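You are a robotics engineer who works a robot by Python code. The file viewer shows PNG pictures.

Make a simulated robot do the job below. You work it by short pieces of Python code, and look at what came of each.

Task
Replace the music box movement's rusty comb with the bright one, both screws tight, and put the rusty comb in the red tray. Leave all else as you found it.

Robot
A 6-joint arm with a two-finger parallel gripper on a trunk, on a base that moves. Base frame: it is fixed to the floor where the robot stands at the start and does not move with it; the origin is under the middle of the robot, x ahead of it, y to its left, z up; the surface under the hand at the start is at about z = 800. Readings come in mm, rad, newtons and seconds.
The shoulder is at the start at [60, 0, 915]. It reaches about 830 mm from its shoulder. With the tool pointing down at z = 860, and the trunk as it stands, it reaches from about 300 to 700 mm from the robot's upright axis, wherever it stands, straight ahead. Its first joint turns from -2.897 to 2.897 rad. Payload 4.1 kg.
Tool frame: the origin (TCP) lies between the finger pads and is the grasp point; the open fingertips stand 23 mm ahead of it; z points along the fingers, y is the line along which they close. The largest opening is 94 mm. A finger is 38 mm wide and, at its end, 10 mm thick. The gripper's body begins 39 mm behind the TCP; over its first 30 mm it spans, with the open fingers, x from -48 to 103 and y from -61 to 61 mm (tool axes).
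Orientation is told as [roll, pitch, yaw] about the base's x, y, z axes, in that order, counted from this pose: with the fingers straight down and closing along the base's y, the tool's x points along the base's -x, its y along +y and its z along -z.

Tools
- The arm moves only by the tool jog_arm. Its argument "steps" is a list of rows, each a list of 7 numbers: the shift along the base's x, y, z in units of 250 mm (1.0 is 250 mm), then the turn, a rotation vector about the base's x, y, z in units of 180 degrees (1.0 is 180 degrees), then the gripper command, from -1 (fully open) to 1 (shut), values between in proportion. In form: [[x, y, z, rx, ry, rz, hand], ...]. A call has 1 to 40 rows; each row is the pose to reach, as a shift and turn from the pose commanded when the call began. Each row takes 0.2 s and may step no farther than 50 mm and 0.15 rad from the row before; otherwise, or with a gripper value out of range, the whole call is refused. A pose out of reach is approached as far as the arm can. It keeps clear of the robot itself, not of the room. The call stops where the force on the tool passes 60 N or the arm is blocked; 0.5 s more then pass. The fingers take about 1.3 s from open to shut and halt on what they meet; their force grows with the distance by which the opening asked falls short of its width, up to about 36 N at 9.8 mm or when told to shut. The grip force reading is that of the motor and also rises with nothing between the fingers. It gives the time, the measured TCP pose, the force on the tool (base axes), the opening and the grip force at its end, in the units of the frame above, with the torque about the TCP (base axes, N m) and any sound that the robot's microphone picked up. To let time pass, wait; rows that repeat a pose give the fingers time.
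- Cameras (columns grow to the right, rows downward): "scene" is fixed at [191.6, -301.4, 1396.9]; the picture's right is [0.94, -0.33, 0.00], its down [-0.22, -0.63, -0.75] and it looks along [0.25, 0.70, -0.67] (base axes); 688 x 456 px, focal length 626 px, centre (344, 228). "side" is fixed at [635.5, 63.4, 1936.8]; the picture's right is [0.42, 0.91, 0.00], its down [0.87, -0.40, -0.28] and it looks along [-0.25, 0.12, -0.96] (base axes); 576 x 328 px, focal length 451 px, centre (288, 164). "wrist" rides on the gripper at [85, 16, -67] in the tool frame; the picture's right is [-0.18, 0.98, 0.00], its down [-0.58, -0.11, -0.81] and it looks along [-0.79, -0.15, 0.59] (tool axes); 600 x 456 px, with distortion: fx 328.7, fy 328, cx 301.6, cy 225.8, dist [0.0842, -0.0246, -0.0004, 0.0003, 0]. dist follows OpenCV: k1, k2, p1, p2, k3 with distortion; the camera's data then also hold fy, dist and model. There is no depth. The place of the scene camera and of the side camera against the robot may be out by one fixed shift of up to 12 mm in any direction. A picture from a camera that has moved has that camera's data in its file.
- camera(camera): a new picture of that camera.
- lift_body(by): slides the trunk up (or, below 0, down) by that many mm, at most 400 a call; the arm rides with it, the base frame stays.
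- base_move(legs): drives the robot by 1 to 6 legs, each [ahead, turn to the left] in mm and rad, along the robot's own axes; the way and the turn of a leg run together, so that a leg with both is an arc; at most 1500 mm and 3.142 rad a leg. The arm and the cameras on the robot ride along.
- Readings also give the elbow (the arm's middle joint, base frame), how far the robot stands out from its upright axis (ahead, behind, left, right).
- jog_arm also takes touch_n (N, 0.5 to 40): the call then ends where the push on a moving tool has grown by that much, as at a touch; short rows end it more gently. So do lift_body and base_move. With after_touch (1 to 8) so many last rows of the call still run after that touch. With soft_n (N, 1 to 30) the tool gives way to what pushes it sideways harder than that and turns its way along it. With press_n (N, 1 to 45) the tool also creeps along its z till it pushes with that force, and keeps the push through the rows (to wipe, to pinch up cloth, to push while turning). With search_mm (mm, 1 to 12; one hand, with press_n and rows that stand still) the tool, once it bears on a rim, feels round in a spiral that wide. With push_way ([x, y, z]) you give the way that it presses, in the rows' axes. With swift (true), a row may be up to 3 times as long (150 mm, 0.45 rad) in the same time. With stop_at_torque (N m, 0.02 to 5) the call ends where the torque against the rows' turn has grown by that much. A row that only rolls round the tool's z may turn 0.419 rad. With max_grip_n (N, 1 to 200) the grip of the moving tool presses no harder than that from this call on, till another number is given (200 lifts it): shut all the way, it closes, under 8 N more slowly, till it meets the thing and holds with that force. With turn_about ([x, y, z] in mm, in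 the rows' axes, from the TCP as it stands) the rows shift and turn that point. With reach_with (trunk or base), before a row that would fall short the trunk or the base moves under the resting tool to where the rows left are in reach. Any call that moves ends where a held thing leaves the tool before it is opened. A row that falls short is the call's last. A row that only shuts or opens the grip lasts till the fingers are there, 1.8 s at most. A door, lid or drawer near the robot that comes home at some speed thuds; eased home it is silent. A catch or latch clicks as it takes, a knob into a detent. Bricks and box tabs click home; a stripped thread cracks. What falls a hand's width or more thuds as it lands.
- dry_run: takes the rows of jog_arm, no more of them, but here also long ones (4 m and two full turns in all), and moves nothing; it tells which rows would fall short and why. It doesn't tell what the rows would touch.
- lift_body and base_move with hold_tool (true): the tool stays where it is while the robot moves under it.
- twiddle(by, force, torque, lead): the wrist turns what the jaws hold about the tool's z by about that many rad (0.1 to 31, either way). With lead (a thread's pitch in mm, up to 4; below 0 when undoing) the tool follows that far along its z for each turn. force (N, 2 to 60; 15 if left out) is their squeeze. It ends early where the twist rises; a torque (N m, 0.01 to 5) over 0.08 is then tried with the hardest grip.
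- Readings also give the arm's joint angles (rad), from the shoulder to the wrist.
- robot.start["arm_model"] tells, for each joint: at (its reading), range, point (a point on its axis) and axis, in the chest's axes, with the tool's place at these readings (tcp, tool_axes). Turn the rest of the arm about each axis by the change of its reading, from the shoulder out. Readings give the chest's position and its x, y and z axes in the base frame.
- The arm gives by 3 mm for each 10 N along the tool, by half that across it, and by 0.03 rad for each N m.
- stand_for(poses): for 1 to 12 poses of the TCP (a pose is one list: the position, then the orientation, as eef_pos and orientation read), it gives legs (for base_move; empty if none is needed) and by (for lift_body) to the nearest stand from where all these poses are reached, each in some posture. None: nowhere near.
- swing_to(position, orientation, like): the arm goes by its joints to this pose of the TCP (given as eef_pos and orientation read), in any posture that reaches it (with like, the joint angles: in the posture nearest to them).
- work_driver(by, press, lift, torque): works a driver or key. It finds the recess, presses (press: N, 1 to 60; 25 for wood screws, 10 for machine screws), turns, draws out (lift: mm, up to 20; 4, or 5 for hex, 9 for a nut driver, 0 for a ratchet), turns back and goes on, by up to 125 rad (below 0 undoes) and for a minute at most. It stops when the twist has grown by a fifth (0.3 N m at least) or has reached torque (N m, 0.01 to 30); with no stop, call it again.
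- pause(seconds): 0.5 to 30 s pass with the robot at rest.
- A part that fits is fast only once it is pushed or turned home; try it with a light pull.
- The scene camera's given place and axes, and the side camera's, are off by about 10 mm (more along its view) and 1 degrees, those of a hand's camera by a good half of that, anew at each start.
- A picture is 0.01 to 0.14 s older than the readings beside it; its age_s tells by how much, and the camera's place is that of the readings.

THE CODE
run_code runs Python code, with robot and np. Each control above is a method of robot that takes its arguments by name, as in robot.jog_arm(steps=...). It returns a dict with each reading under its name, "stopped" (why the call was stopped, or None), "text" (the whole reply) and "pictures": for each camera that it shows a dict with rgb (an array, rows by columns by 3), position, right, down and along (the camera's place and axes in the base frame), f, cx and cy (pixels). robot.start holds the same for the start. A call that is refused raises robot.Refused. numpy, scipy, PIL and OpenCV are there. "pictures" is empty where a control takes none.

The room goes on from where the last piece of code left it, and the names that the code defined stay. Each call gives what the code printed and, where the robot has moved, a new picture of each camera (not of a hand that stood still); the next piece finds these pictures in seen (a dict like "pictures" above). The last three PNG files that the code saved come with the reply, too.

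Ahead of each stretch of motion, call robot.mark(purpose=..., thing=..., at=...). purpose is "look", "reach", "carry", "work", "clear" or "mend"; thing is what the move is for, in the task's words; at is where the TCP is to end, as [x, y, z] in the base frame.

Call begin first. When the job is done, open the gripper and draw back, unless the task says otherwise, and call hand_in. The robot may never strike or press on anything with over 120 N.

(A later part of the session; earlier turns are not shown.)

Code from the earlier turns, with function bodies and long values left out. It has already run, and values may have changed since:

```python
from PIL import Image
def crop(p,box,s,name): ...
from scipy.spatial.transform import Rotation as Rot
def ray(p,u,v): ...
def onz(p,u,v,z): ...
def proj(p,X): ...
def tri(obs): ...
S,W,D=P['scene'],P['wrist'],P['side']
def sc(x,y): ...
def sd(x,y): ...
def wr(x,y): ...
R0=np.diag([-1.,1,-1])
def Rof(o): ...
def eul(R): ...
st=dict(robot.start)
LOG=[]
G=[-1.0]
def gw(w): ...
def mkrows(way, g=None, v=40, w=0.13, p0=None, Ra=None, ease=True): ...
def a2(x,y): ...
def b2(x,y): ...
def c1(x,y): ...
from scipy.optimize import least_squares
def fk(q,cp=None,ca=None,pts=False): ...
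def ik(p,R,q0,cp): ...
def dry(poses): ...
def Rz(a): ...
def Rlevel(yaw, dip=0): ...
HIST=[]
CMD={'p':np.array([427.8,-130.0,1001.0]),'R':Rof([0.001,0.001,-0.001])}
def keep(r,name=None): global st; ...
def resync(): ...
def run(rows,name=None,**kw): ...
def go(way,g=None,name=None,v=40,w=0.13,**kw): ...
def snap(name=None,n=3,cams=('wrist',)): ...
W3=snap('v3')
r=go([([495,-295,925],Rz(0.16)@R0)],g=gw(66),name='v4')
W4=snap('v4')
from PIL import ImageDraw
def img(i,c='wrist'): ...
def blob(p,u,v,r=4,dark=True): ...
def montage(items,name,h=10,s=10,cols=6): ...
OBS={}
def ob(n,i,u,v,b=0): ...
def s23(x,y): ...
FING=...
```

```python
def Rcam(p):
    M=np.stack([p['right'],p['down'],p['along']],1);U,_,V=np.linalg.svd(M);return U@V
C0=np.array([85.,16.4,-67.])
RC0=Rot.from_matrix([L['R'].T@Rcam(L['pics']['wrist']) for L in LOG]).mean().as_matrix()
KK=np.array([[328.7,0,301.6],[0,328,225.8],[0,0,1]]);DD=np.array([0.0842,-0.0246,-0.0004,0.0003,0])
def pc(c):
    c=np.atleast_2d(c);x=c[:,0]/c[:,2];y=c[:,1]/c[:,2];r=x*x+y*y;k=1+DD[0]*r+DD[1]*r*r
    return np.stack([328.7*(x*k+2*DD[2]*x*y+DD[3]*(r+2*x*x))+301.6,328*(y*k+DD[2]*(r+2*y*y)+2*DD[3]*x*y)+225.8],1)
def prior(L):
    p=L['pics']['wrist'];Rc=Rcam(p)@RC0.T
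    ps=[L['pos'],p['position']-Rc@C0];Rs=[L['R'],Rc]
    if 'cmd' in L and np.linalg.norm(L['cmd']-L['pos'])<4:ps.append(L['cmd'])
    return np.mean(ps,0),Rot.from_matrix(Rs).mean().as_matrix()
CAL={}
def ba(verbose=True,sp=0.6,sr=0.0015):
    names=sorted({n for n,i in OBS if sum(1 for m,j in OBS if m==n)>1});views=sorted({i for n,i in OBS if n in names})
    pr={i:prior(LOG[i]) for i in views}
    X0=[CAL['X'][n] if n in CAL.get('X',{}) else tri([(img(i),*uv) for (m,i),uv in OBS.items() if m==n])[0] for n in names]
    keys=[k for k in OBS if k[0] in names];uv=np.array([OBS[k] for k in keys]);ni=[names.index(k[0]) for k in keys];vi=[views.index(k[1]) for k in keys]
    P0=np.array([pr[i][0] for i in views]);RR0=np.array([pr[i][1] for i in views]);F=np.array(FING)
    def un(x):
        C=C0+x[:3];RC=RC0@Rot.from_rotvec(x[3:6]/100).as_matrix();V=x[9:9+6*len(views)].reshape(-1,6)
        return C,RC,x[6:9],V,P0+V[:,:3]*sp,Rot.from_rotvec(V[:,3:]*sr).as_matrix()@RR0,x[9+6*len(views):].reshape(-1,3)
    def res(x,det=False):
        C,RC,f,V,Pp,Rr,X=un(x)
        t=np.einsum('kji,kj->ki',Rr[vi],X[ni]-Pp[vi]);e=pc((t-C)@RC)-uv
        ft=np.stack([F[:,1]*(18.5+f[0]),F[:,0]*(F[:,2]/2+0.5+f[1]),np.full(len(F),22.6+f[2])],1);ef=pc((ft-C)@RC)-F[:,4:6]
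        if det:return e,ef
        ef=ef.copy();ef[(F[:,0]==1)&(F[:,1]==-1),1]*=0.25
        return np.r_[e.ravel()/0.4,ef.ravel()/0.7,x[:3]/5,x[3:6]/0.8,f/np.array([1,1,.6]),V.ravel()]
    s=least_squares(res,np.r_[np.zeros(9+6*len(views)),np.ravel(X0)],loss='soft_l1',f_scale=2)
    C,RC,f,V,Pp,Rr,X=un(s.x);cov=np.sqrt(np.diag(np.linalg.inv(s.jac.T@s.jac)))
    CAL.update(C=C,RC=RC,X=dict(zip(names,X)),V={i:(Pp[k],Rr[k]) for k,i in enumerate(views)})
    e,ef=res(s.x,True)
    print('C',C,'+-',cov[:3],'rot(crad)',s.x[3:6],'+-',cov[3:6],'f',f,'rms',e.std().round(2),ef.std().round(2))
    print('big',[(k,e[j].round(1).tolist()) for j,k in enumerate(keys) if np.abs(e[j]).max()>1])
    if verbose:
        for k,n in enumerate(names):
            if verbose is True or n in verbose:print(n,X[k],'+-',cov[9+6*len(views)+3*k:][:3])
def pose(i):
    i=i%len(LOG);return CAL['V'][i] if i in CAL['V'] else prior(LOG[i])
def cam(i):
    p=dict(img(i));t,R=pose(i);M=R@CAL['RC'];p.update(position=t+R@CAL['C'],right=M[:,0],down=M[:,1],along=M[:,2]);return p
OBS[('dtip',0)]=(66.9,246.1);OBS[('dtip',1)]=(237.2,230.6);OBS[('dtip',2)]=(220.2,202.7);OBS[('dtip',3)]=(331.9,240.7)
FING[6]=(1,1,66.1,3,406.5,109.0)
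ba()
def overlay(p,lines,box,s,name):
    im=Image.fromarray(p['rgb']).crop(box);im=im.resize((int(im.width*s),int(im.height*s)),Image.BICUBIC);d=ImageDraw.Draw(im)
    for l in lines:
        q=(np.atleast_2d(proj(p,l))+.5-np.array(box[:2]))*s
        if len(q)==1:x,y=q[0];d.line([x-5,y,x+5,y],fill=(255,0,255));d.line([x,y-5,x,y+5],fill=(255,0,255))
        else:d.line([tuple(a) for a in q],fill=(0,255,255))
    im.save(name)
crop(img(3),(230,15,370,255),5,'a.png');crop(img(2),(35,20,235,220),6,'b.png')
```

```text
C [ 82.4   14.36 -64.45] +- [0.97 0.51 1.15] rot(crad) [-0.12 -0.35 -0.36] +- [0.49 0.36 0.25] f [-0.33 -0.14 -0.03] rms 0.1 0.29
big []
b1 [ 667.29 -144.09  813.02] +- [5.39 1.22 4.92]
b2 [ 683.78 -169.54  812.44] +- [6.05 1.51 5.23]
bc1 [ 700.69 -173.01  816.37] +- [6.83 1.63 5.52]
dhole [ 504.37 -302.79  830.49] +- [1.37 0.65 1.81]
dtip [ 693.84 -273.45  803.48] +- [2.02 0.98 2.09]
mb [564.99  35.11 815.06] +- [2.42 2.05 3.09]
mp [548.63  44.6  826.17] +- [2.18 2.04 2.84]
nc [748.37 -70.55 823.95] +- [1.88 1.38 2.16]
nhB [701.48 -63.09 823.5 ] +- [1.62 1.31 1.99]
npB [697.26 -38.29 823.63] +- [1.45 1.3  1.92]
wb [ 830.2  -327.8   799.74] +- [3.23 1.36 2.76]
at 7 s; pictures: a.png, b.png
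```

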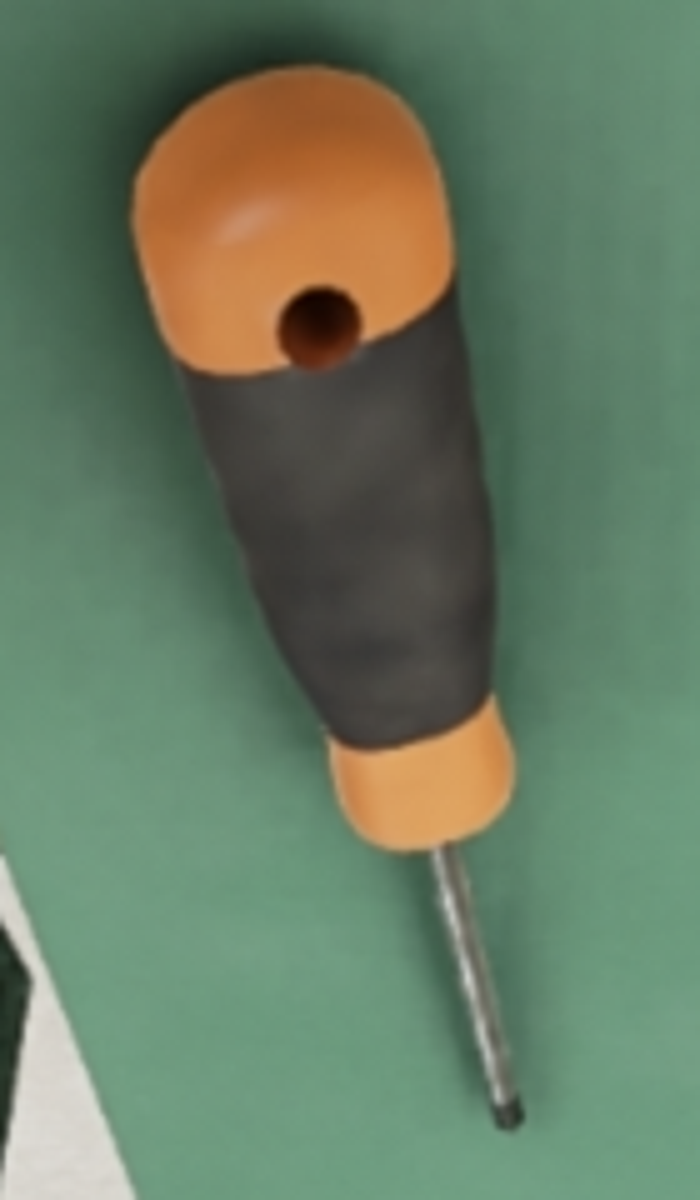

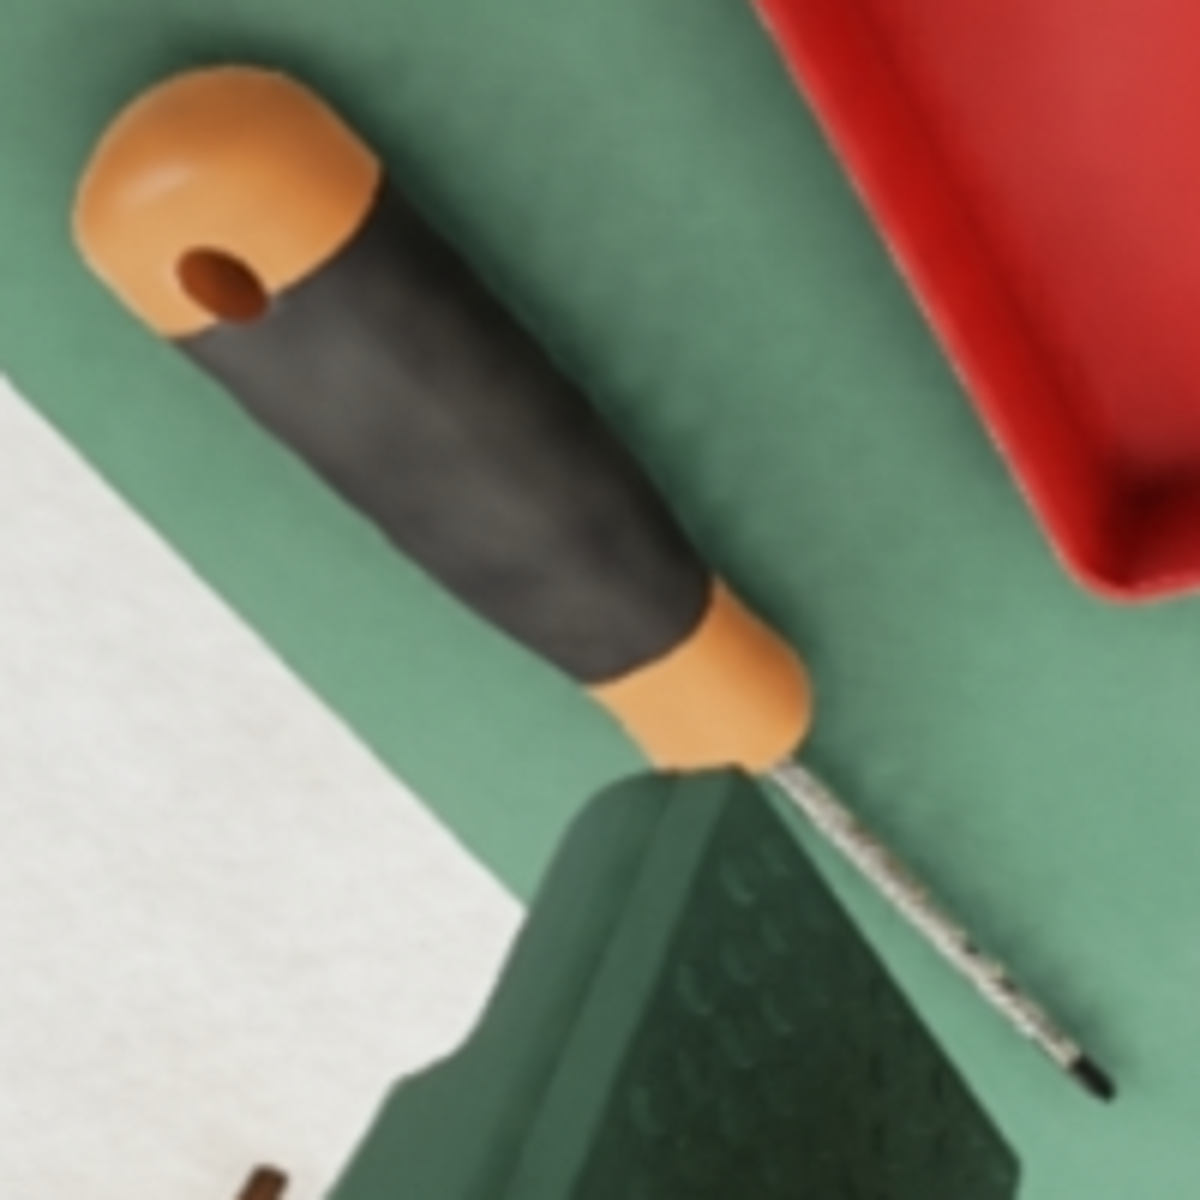

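```python
def A3(x,y):return (cam(3),230+x/5-.5,15+y/5-.5)
def B2(x,y):return (cam(2),35+x/6-.5,20+y/6-.5)
def plane(a,b):
    o,d=ray(*a);_,e=ray(*b);n=np.cross(d,e);return o,n/np.linalg.norm(n)
pl=[plane(A3(443,850),A3(510,1120)),plane(B2(782,770),B2(1110,1097)),plane((cam(0),*c1(0,275)[1:]),(cam(0),*c1(333,431)[1:])),plane((cam(1),*a2(780,765)[1:]),(cam(1),*a2(948,922)[1:]))]
N=np.array([n for o,n in pl]);b=np.array([n@o for o,n in pl])
def axat(x):
    yz=np.linalg.lstsq(N[:,1:],b-N[:,0]*x,rcond=None)[0];return np.r_[x,yz]
for x in (500,550,600,694):print(axat(x),N@axat(x)-b)
dax=axat(694)-axat(600);dax/=np.linalg.norm(dax);print('yaw',np.arctan2(dax[1],dax[0]),'dip',np.arcsin(-dax[2]))
def rad(ob,o0,a):
    o,d=ray(*ob);n=np.cross(a,d);n/=np.linalg.norm(n);s=np.linalg.lstsq(np.stack([a,-d],1),o-o0,rcond=None)[0][0];return round(s,1),round((o-o0)@n,1)
T=axat(694)
print('L3',[rad(A3(*q),T,dax) for q in [(133,215),(175,355),(235,530),(265,620),(328,735),(340,800)]])
print('R3',[rad(A3(*q),T,dax) for q in [(435,160),(456,275),(483,460),(497,590),(492,695),(515,765)]])
print('L2',[rad(B2(*q),T,dax) for q in [(85,255),(165,337),(360,510),(450,595),(590,688),(650,762)]])
print('R2',[rad(B2(*q),T,dax) for q in [(300,82),(380,165),(555,360),(640,465),(715,575),(800,655)]])
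print('butt',rad(A3(290,68),T,dax),rad(B2(135,100),T,dax))
for z in (800,):
    print('side edge',[onz(cam(3),*s23(*q),z) for q in [(360,0),(497,350),(632,688)]])
    print('front edge',[onz(cam(1),*a2(*q)[1:],z) for q in [(70,45),(230,0)]],[onz(cam(0),*wr(*q)[1:],z) for q in [(0,78),(290,0)]])
print('tray',[onz(cam(1),*q,826) for q in [(186,68),(242,170),(441,132)]])
crop(img(1),(0,0,90,70),10,'a.png');crop(img(0),(0,0,150,60),8,'b.png');crop(S,(235,80,345,220),7,'c.png')
```

```text
[ 500.   -306.24  818.18] [ 0.3   0.08  0.48 -0.78]
[ 550.   -297.75  814.44] [ 0.21  0.03  0.34 -0.53]
[ 600.   -289.27  810.7 ] [ 0.13 -0.03  0.2  -0.27]
[ 694.   -273.32  803.66] [-0.03 -0.13 -0.06  0.21]
yaw 0.16807448541049835 dip 0.07363317474118261
L3 [(np.float64(-203.1), np.float64(-14.8)), (np.float64(-187.5), np.float64(-15.2)), (np.float64(-163.5), np.float64(-15.0)), (np.float64(-148.9), np.float64(-15.0)), (np.float64(-125.3), np.float64(-11.7)), (np.float64(-111.8), np.float64(-12.9))]
R3 [(np.float64(-199.7), np.float64(15.9)), (np.float64(-187.3), np.float64(16.2)), (np.float64(-163.6), np.float64(16.0)), (np.float64(-143.3), np.float64(15.1)), (np.float64(-124.5), np.float64(12.0)), (np.float64(-109.4), np.float64(13.5))]
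L2 [(np.float64(-200.3), np.float64(-14.6)), (np.float64(-189.9), np.float64(-15.4)), (np.float64(-163.3), np.float64(-14.9)), (np.float64(-148.8), np.float64(-15.2)), (np.float64(-127.4), np.float64(-11.5)), (np.float64(-113.5), np.float64(-13.5))]
R2 [(np.float64(-200.8), np.float64(17.9)), (np.float64(-190.2), np.float64(18.2)), (np.float64(-162.7), np.float64(17.8)), (np.float64(-146.2), np.float64(16.7)), (np.float64(-128.3), np.float64(13.7)), (np.float64(-111.0), np.float64(14.9))]
butt (np.float64(-211.3), np.float64(3.8)) (np.float64(-208.1), np.float64(2.4))
side edge [array([ 480.19, -369.9 ,  800.  ]), array([ 576.57, -365.05,  800.  ]), array([ 846.26, -347.75,  800.  ])]
front edge [array([ 415.68, -333.84,  800.  ]), array([ 413.97, -301.19,  800.  ])] [array([402.06, -88.76, 800.  ]), array([396.14,  27.99, 800.  ])]
tray [array([ 459.6 , -225.31,  826.  ]), array([ 564.67, -219.2 ,  826.  ]), array([553.69, -32.42, 826.  ])]
at 7 s; pictures: a.png, b.png, c.png
```

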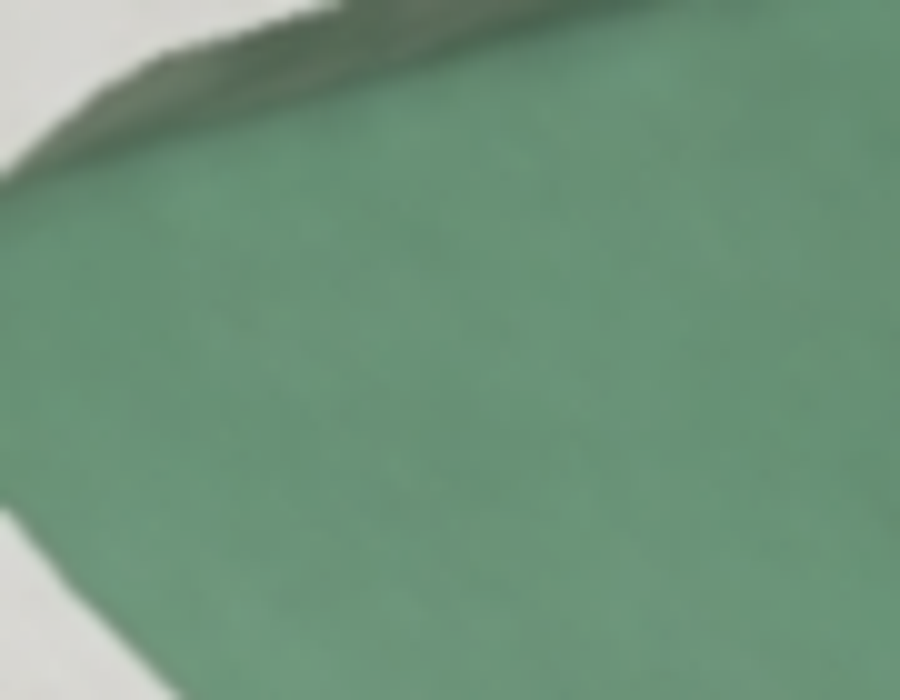

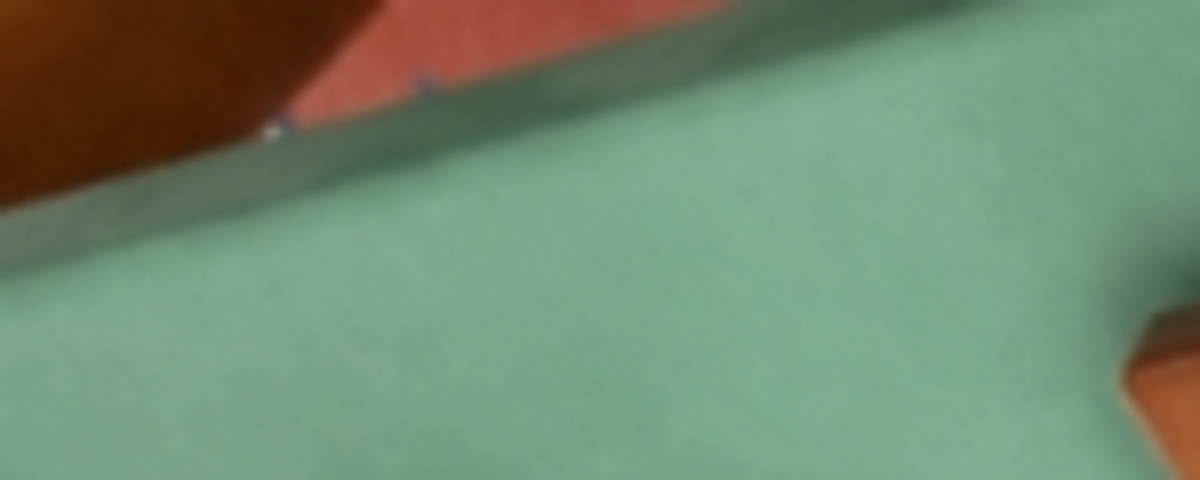

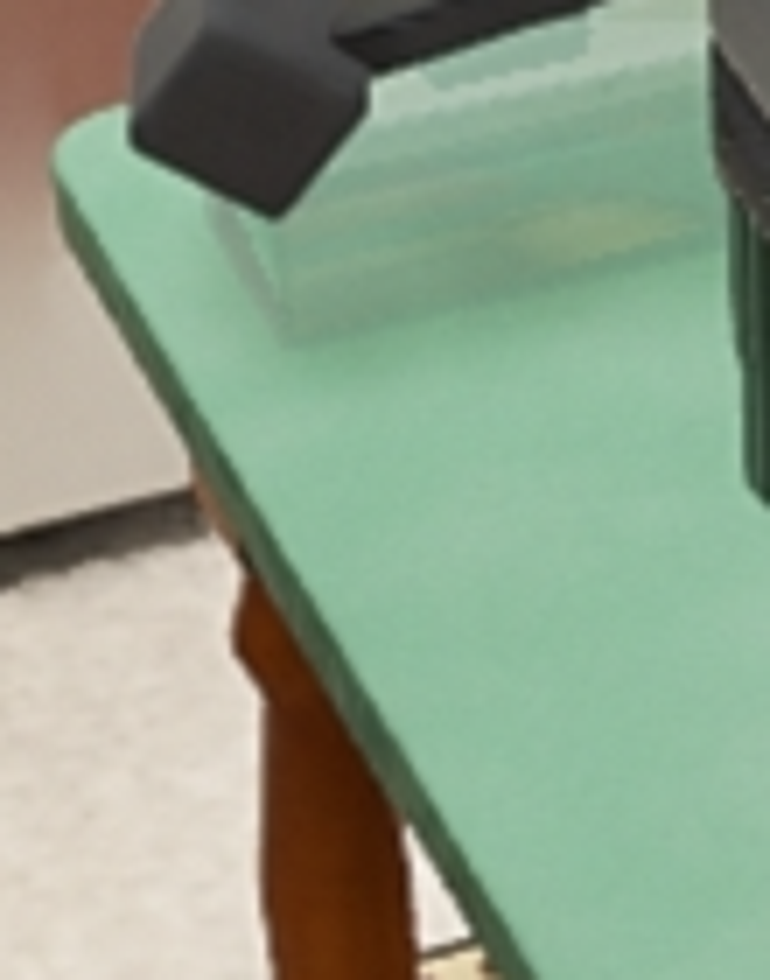

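```python
DRV_HOME=(np.array([541.,-298.8,826.]),Rz(0.168)@R0)
robot.mark(purpose='reach',thing='screwdriver',at=list(DRV_HOME[0]))
go([([538,-299,870],DRV_HOME[1]),DRV_HOME],name='at driver',v=30)
snap('drv open')
def grip(g,name='grip',**kw):return run([[0,0,0,0,0,0,float(g)]],name,**kw)
grip(1)
snap('drv shut')
crop(img(-2),(0,0,600,320),2.3,'a.png');crop(img(-1),(0,0,600,320),2.3,'b.png')
```

```text
at driver t 7.9 pos [542.0, -299.5, 824.6] ori [-0.004, -0.005, 0.165] cmd [ 541.  -298.8  826. ] fk [ 549.   -301.34  819.32] F [0.8, -0.3, 0.7] M [0.0, 0.02, 0.01] w 66.1 ff 0.1 stop None
snap drv open 4 cam in tool [ 84.29  17.57 -66.59]
grip t 9.5 pos [541.4, -299.0, 825.8] ori [-0.002, -0.003, 0.165] cmd [ 541.  -298.8  826. ] fk [ 548.53 -300.38  819.49] F [1.8, 2.5, 3.7] M [0.12, 0.03, -0.01] w 32.8 ff 35.9 stop None
    mean force: [0.24, 0.14, 0.88]
snap drv shut 5 cam in tool [ 84.83  17.06 -67.99]
at 10 s; pictures: scene, wrist, side, a.png, b.png
```

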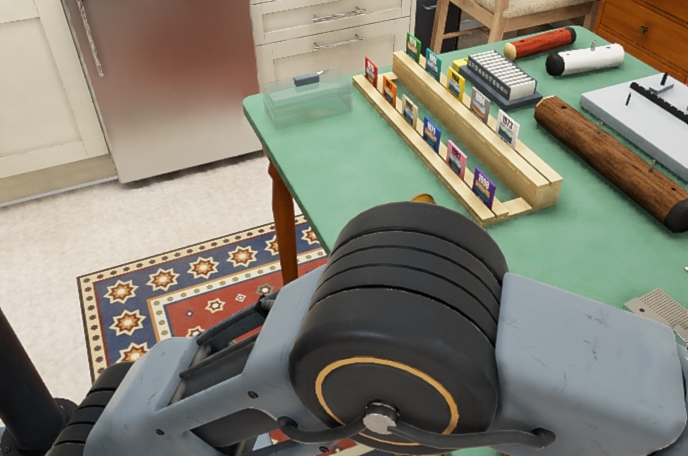

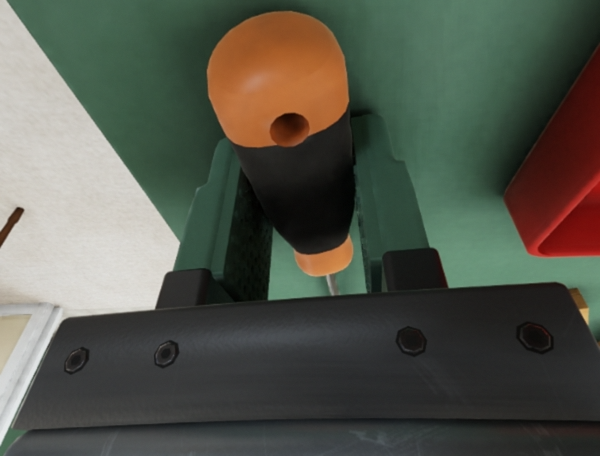

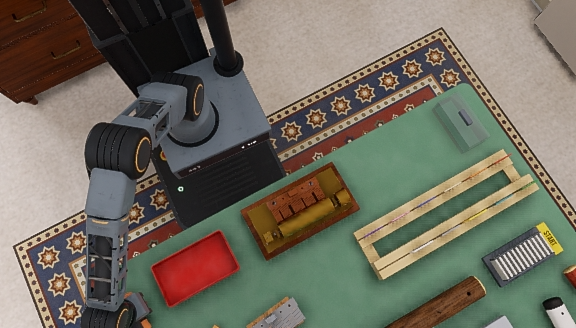

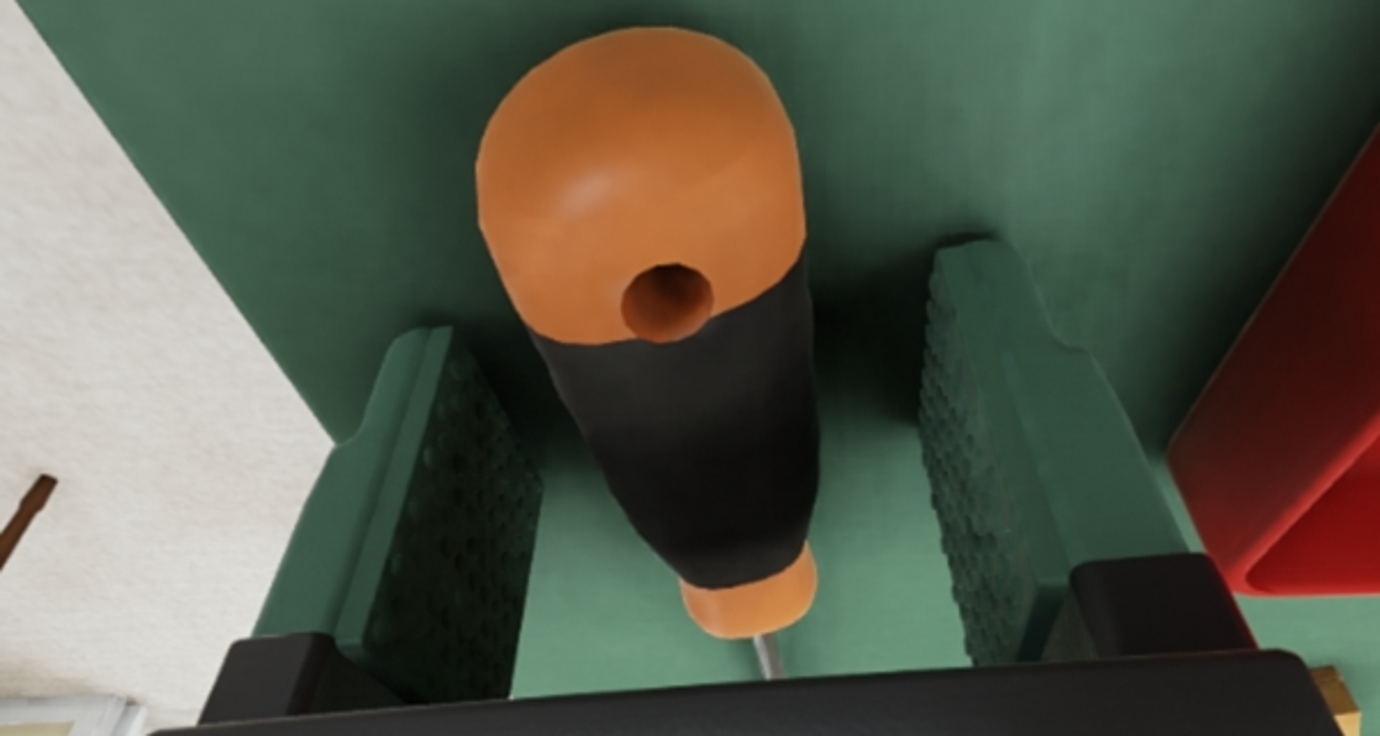

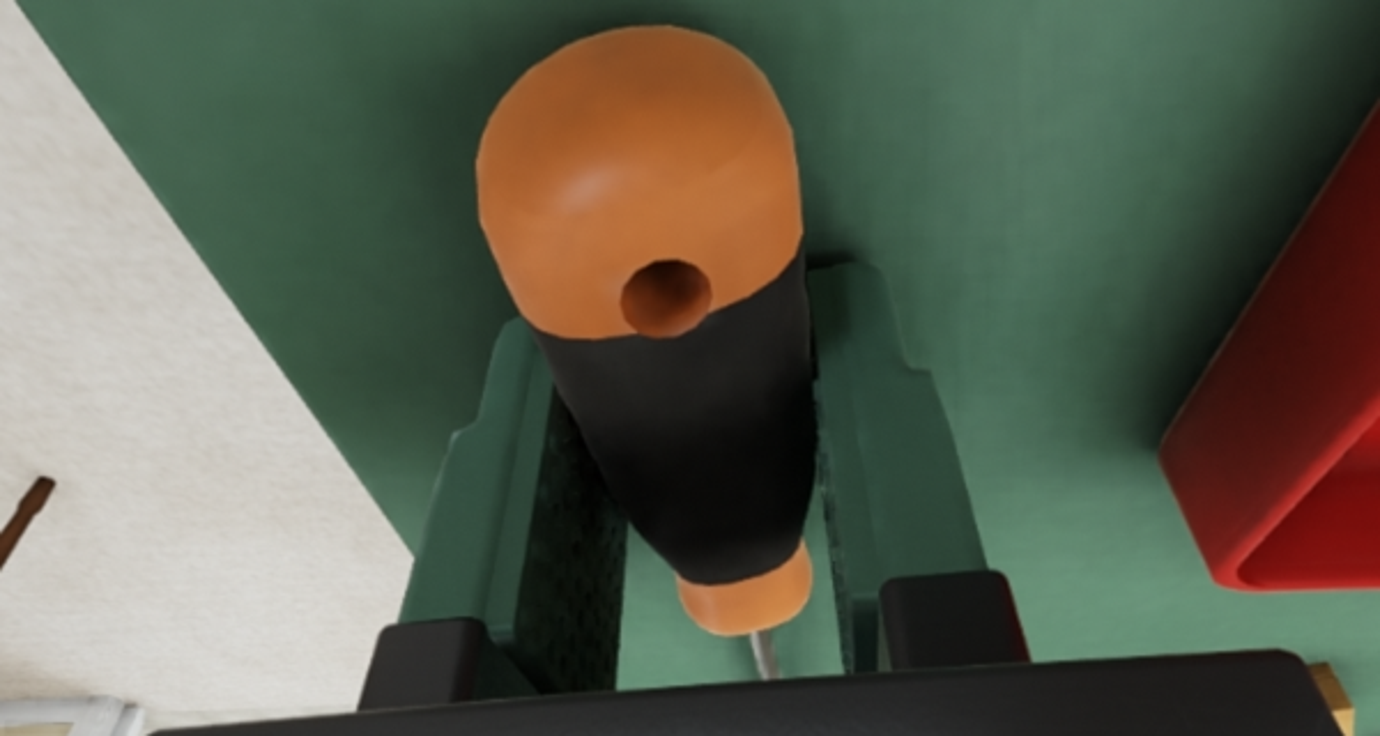

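```python
ob('dhole',4,*s23(667,303));ba(['dhole','dtip'])
EDGE_TOP=(np.array([418.,-297.,826.]),Rz(0.057)@R0)
robot.mark(purpose='carry',thing='screwdriver',at=list(EDGE_TOP[0]))
go([([537,-299,841],DRV_HOME[1]),([428,-297,841],EDGE_TOP[1]),([418,-297,833],EDGE_TOP[1])],name='edge above',v=25)
snap('edge above')
p=cam(-1)
overlay(p,[np.linspace([416,-337,800],[408,-197,800],20)],(0,0,600,320),2.3,'a.png')
```

```text
C [ 82.3   14.19 -64.62] +- [0.94 0.47 1.12] rot(crad) [ 0.06 -0.25 -0.33] +- [0.36 0.33 0.24] f [-0.35 -0.13 -0.03] rms 0.1 0.32
big []
dhole [ 504.22 -302.53  830.16] +- [1.33 0.48 1.74]
dtip [ 693.76 -273.04  802.83] +- [1.99 0.8  1.78]
edge above t 11.3 pos [419.6, -298.3, 833.5] ori [-0.002, -0.004, 0.062] cmd [ 418. -297.  833.] fk [ 425.78 -300.32  827.04] F [-0.5, 0.3, -0.7] M [0.03, 0.05, 0.02] w 32.8 ff 35.7 stop None
snap edge above 6 cam in tool [ 86.09  16.25 -65.28]
at 11 s; pictures: scene, wrist, side, a.png
```

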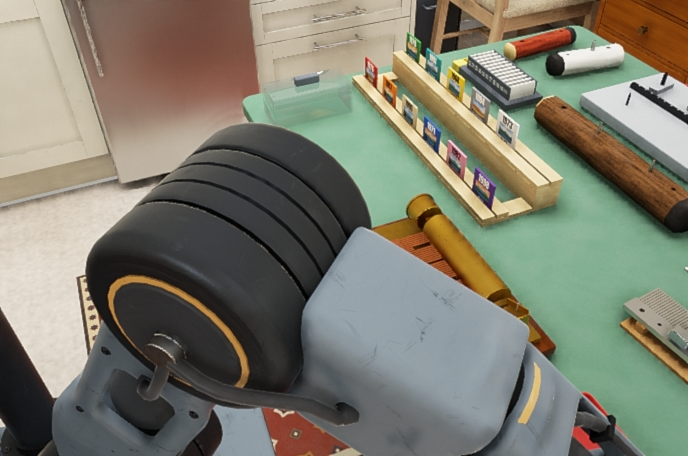

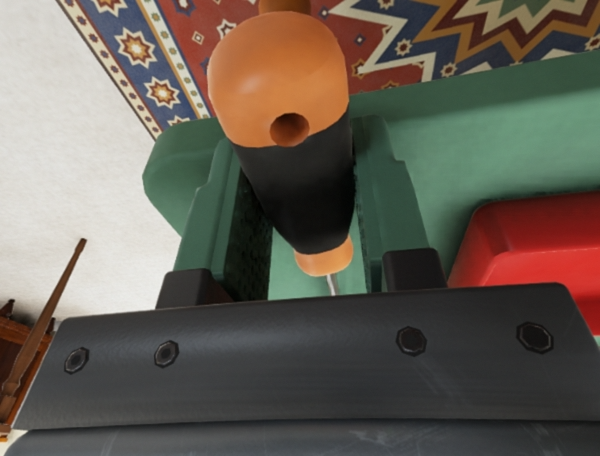

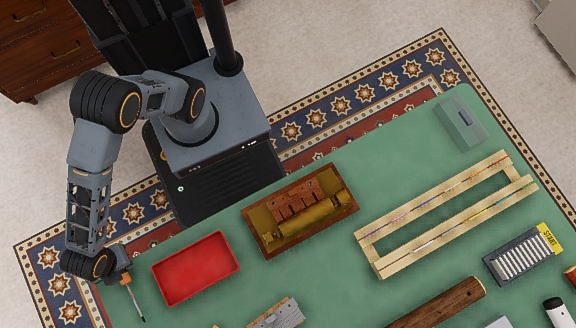

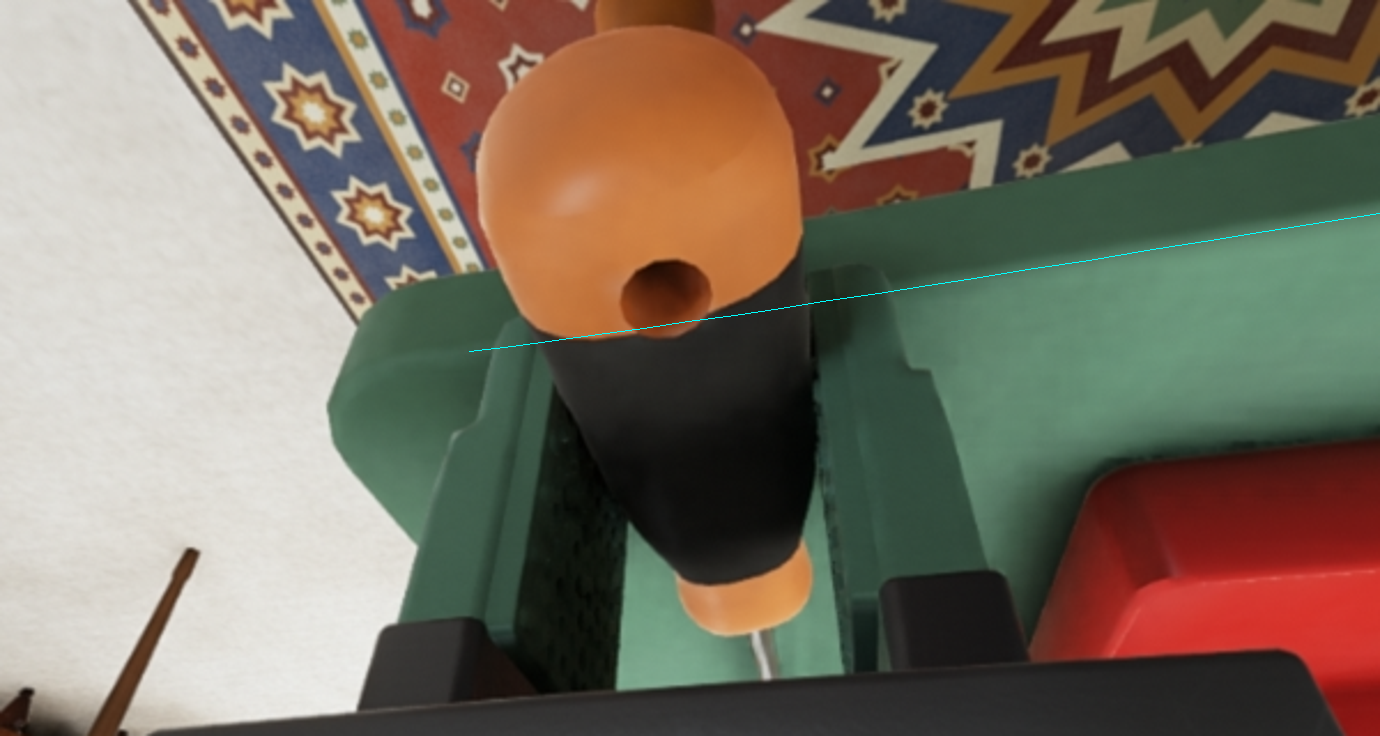

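```python
go([EDGE_TOP],name='edge down',v=5)
robot.mark(purpose='clear',thing='screwdriver',at=[400,-298,885])
grip(gw(56),'open');snap('edge open')
def box(xs,ys,zs,n=5):
    g=np.stack(np.meshgrid(np.linspace(*xs,n),np.linspace(*ys,n),np.linspace(*zs,n)),-1).reshape(-1,3);return g
def handpts(w,drv=False):
    pts=[box((-19,19),(w/2,w/2+14),(-39,23),4),box((-19,19),(-w/2-14,-w/2),(-39,23),4),box((-48,48),(-65,65),(-120,-39),7),box((48,110),(-10,42),(-100,-45),4),box((-55,55),(-55,55),(-230,-120),5)]
    if drv:pts+=[box((-16,16),(-16,16),(-24,80),4),box((-2,2),(-2,2),(80,186),6)]
    return np.vstack(pts)
OBST={'table':((385,1300),(-375,750),(720,800)),'tray':((445,568),(-228,-28),(800,828)),'mov':((405,568),(25,300),(800,885)),'comb':((670,750),(-85,60),(800,838))}
def dbox(X,b):
    b=np.array(b,float);return np.linalg.norm(np.maximum(np.maximum(b[:,0]-X,X-b[:,1]),0),axis=1).min()
def clear(p,R,w,drv=False,extra={}):
    X=p+handpts(w,drv)@R.T;o={}
    for k,b in {**OBST,**extra}.items():
        if k=='table':
            Y=(X-[412,-300,0])@Rz(0.057);o[k]=round(dbox(Y,((0,900),(-75,1100),(720,800))))
        else:o[k]=round(dbox(X,b))
    return o
def ikb(p,R,q0):
    X,RR=fk(st['joint angles']);return ik(p+(X-CMD['p']),(RR@CMD['R'].T)@R,q0,None)
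def fkb(q):
    X,RR=fk(st['joint angles']);Y,R=fk(q);return Y-(X-CMD['p']),(RR@CMD['R'].T).T@R
def jway(a,b,qa,qb,n=8):
    qa=ikb(*a,qa)[0];qb=ikb(*b,qb)[0];print(qa,qb)
    return [fkb(qa+(qb-qa)*t) for t in np.linspace(0,1,n+1)]
QL=[1.4,0.66,0,2.29,1.65,1.5,0.19]
RL=Rlevel(0.057,0.072)
way=jway((np.array([405.,-298,885]),EDGE_TOP[1]),(np.array([322.,-302.5,835]),RL),st['joint angles'],QL)
ex={'drv':((362,575),(-318,-278),(800,834))}
for p,R in way:print(p,R[:,2],R[:,0],clear(p,R,56,False,ex))
rows=mkrows(way,None,40,0.14,CMD['p'].copy(),CMD['R'].copy());print(len(rows),robot.dry_run(steps=rows)['text'])
```

```text
edge down t 12.2 pos [418.1, -298.8, 826.5] ori [0.0, -0.004, 0.062] cmd [ 418. -297.  826.] fk [ 426.27 -300.25  821.1 ] F [0.9, 0.1, 1.1] M [0.01, 0.05, 0.02] w 32.8 ff 36.3 stop None
open t 13.2 pos [418.3, -299.9, 826.3] ori [0.001, -0.004, 0.055] cmd [ 418. -297.  826.] fk [ 425.8  -300.02  820.38] F [0.3, 0.2, 0.3] M [0.03, -0.03, 0.03] w 55.6 ff 0.1 stop None
    mean force: [0.12, 0.17, 0.74]
snap edge open 7 cam in tool [ 85.69  17.92 -65.83]
[ 0.8   0.26  0.    1.88 -0.    1.01 -0.85] [1.47 0.56 0.   2.33 1.6  1.49 0.25]
[ 405. -298.  885.] [-0.  0. -1.] [-1.   -0.06  0.  ] {'table': 62, 'tray': 49, 'mov': 258, 'comb': 278, 'drv': 29}
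[ 383.71 -278.7   857.2 ] [ 0.04  0.22 -0.97] [-0.96  0.27  0.02] {'table': 33, 'tray': 36, 'mov': 245, 'comb': 281, 'drv': 0}
[ 369.8  -260.13  839.04] [ 0.14  0.41 -0.9 ] [-0.83  0.55  0.12] {'table': 28, 'tray': 34, 'mov': 233, 'comb': 293, 'drv': 0}
[ 362.34 -246.19  829.3 ] [ 0.29  0.54 -0.79] [-0.61  0.74  0.29] {'table': 22, 'tray': 34, 'mov': 221, 'comb': 297, 'drv': 0}
[ 359.1  -239.91  826.16] [ 0.47  0.6  -0.65] [-0.36  0.8   0.48] {'table': 21, 'tray': 37, 'mov': 222, 'comb': 301, 'drv': 4}
[ 356.94 -243.05  827.41] [ 0.65  0.58 -0.49] [-0.13  0.72  0.68] {'table': 23, 'tray': 47, 'mov': 235, 'comb': 307, 'drv': 4}
[ 352.24 -255.77  830.7 ] [ 0.82  0.47 -0.33] [0.04 0.53 0.85] {'table': 30, 'tray': 67, 'mov': 237, 'comb': 328, 'drv': 0}
[ 341.52 -276.58  833.84] [ 0.94  0.29 -0.19] [0.11 0.28 0.96] {'table': 43, 'tray': 91, 'mov': 257, 'comb': 349, 'drv': 0}
[ 322.  -302.5  835. ] [ 1.    0.06 -0.07] [0.07 0.   1.  ] {'table': 70, 'tray': 107, 'mov': 291, 'comb': 370, 'drv': 19}
26 every row is in reach
at 13 s; pictures: scene, wrist, side
```

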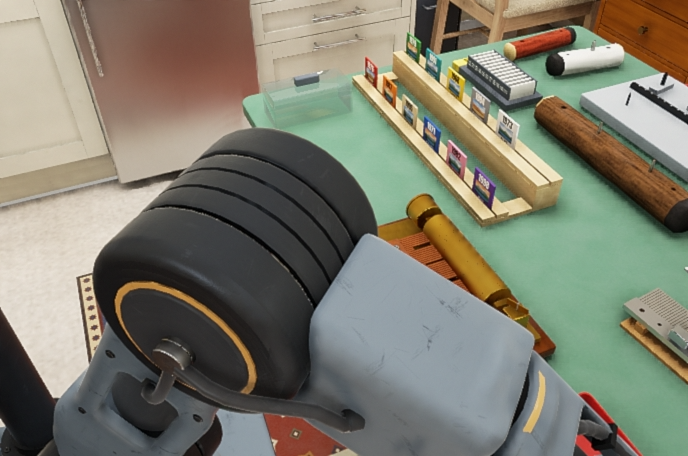

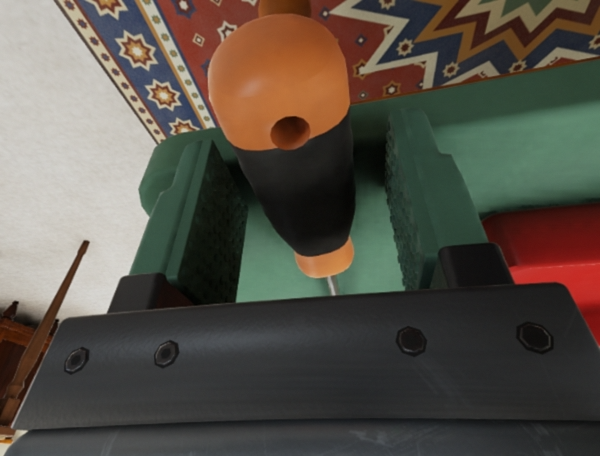

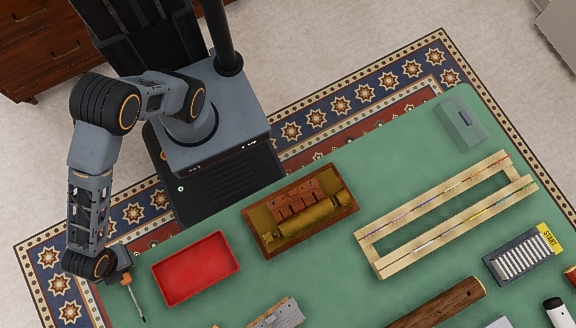

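```python
ZS=[882,892,892,888,882,874,864,851,835];XS=[410,390,370,355,345,337,330,325,324];YS=[-298,-288,-276,-268,-264,-266,-274,-287,-304]
SW=[(np.array([x,y,z],float),R) for x,y,z,(p,R) in zip(XS,YS,ZS,way)]
q=st['joint angles'];ok=True
for p,R in SW:
    q,e,m=ikb(p,R,q);c=clear(p,R,56,False,ex);print(p,q,round(m,2),c);ok&=min(c.values())>=14
rows=mkrows(SW,None,35,0.14,CMD['p'].copy(),CMD['R'].copy());t=robot.dry_run(steps=rows)['text'];print(len(rows),t)
if ok and t.startswith('every'):
    robot.mark(purpose='reach',thing='screwdriver',at=[386,-301,816])
    run(rows,'behind');snap('behind',3,('wrist','side'));crop(img(-1),(0,0,600,320),2.3,'a.png')
```

```text
[ 410. -298.  882.] [ 0.79  0.27  0.    1.87 -0.    1.   -0.84] 0.7 {'table': 59, 'tray': 45, 'mov': 258, 'comb': 273, 'drv': 26}
[ 390. -288.  892.] [ 0.88  0.28  0.    1.85  0.19  1.17 -0.69] 0.72 {'table': 62, 'tray': 60, 'mov': 259, 'comb': 292, 'drv': 26}
[ 370. -276.  892.] [ 0.98  0.28  0.    1.89  0.37  1.28 -0.53] 0.68 {'table': 69, 'tray': 70, 'mov': 252, 'comb': 308, 'drv': 17}
[ 355. -268.  888.] [ 1.09  0.3   0.    1.94  0.55  1.35 -0.36] 0.62 {'table': 76, 'tray': 76, 'mov': 251, 'comb': 318, 'drv': 18}
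[ 345. -264.  882.] [ 1.19  0.32  0.    2.01  0.73  1.4  -0.2 ] 0.55 {'table': 79, 'tray': 82, 'mov': 261, 'comb': 330, 'drv': 26}
[ 337. -266.  874.] [ 1.28  0.36  0.    2.09  0.92  1.42 -0.06] 0.47 {'table': 74, 'tray': 92, 'mov': 263, 'comb': 341, 'drv': 31}
[ 330. -274.  864.] [1.37 0.41 0.   2.18 1.12 1.44 0.07] 0.39 {'table': 70, 'tray': 105, 'mov': 261, 'comb': 360, 'drv': 18}
[ 325. -287.  851.] [1.43 0.48 0.   2.25 1.34 1.46 0.17] 0.31 {'table': 67, 'tray': 111, 'mov': 271, 'comb': 368, 'drv': 6}
[ 324. -304.  835.] [1.46 0.56 0.   2.32 1.61 1.48 0.26] 0.24 {'table': 68, 'tray': 106, 'mov': 292, 'comb': 369, 'drv': 17}
26 every row is in reach
at 13 s; pictures: scene, wrist, side
```

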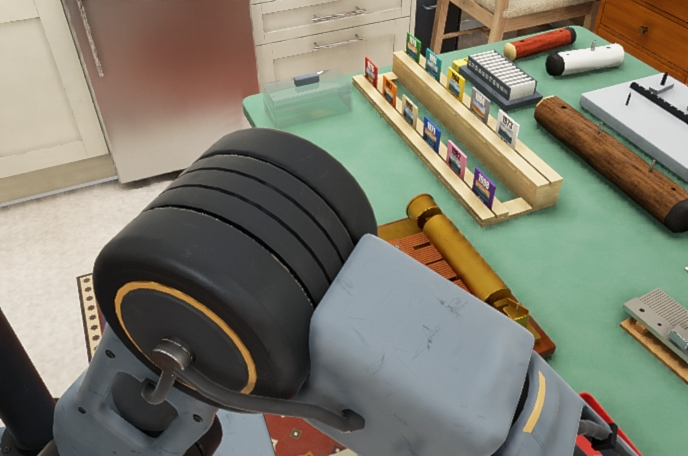

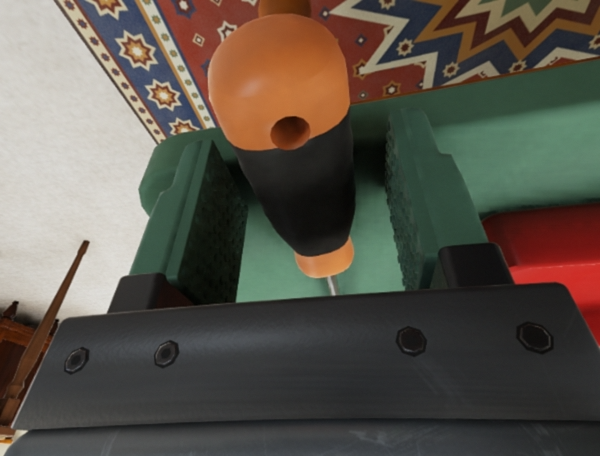

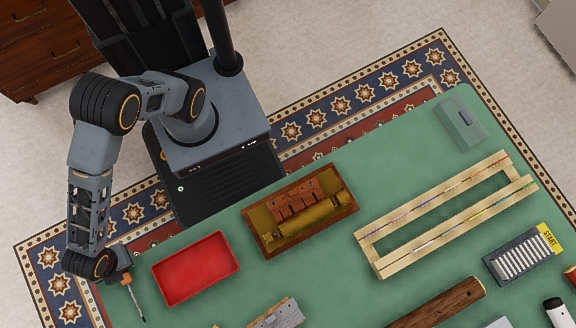

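```python
ZS=[882,892,895,892,886,879,871,858,835];XS=[410,390,370,354,342,332,323,317,322];YS=[-298,-288,-277,-270,-267,-270,-278,-290,-304]
SW=[(np.array([x,y,z],float),R) for x,y,z,(p,R) in zip(XS,YS,ZS,way)]
q=st['joint angles'];ok=True
for p,R in SW:
    q,e,m=ikb(p,R,q);c=clear(p,R,56,False,ex);print(round(m,2),c['drv'],end='; ');ok&=min(c.values())>=14
rows=mkrows(SW,None,35,0.14,CMD['p'].copy(),CMD['R'].copy());t=robot.dry_run(steps=rows)['text'];print(len(rows),t)
if ok and t.startswith('every'):
    robot.mark(purpose='reach',thing='screwdriver',at=[386,-301,816])
    run(rows,'behind');snap('behind',3,('wrist','side'));crop(img(-1),(0,0,600,320),2.3,'a.png')
```

```text
0.7 26; 0.72 26; 0.69 20; 0.63 22; 0.56 29; 0.48 36; 0.4 25; 0.32 17; 0.24 19; 26 every row is in reach
behind t 19.4 pos [323.0, -304.5, 834.1] ori [0.014, 1.502, -3.068] cmd [ 322. -304.  835.] fk [ 330.51 -305.87  831.41] F [0.2, 0.3, 0.3] M [0.02, 0.01, 0.01] w 55.6 ff 0.2 stop None
snap behind 8 cam in tool [ 86.62  14.83 -68.  ]
at 19 s; pictures: scene, wrist, side, a.png
```

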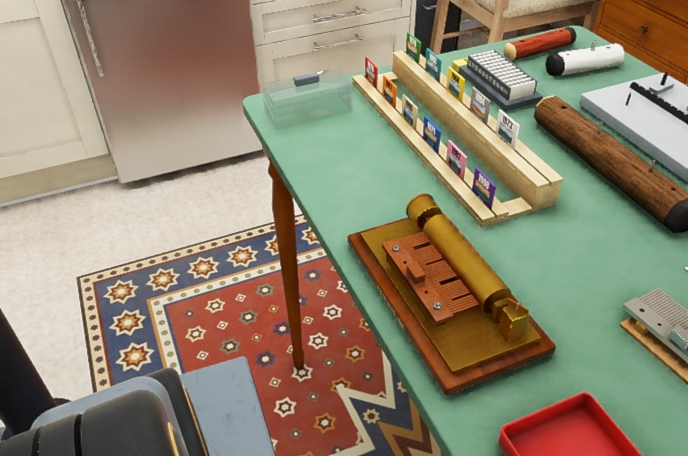

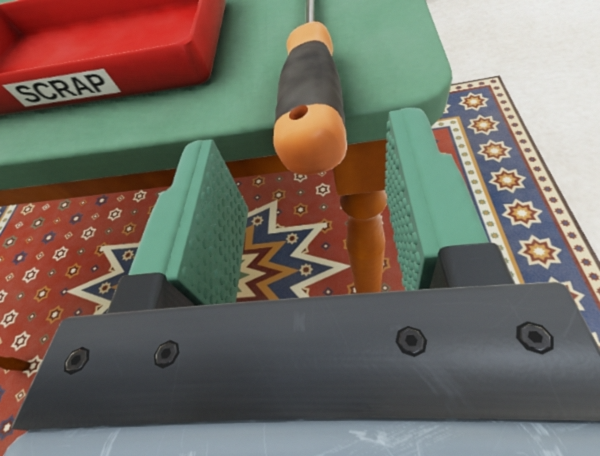

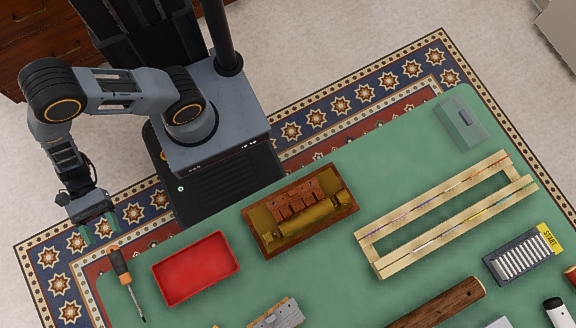

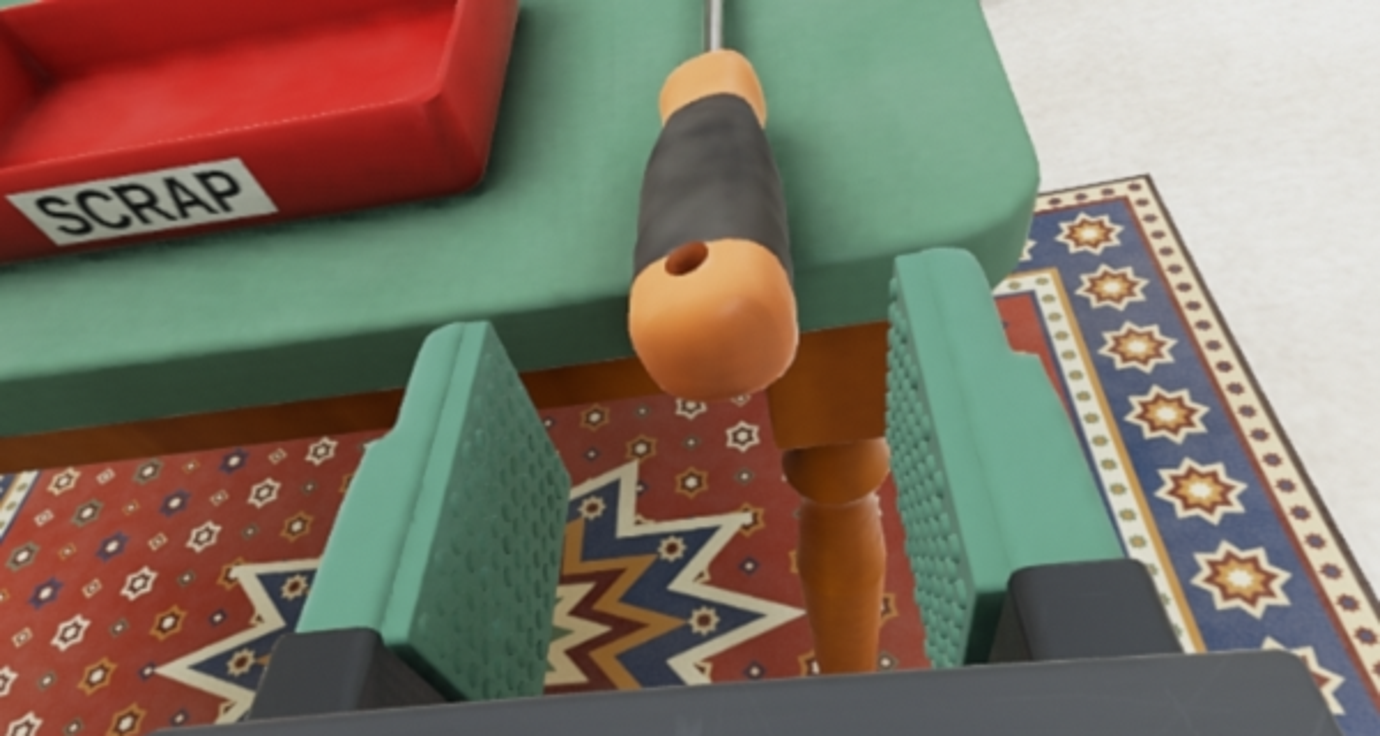

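```python
ob('dhole2',7,290.3,132.2);ob('dhole2',8,*s23(686,259))
ob('l1',8,*s23(239,157));ob('l2',8,*s23(278,210));ob('l3',8,*s23(57,246));ob('l4',8,*s23(5,196))
ob('l1',1,258.3,41.2);ob('l2',1,260,29.8);ob('l3',1,357.3,2.3);ob('l4',1,360,13.8)
FING+=[(-1,1,55.6,8,*s23(488,321)),(-1,-1,55.6,8,*s23(572,481)),(1,1,55.6,8,*s23(894,257))]
# carpet stars: predict from view 6
its=[]
for k,q in enumerate([(929,107),(1032,160),(827,90),(745,29),(455,87),(1365,97),(314,112),(374,213)]):
    X=onz(cam(6),*s23(*q),5);its+=[('s%d'%k,img(6),*s23(*q)),('s%d'%k,img(8),*proj(cam(8),X))]
montage([(n+str(i),img(i),*uv) for (n,i),uv in OBS.items() if n in('dhole2','l1','l2','l3','l4')]+[('f',img(f[3]),f[4],f[5]) for f in FING[-3:-1]]+its,'a.png',h=14,s=7)
crop(img(8),(255,0,365,185),6,'b.png');crop(img(7),(195,0,375,305),4,'c.png')
```

```text
at 19 s; pictures: a.png, b.png, c.png
```

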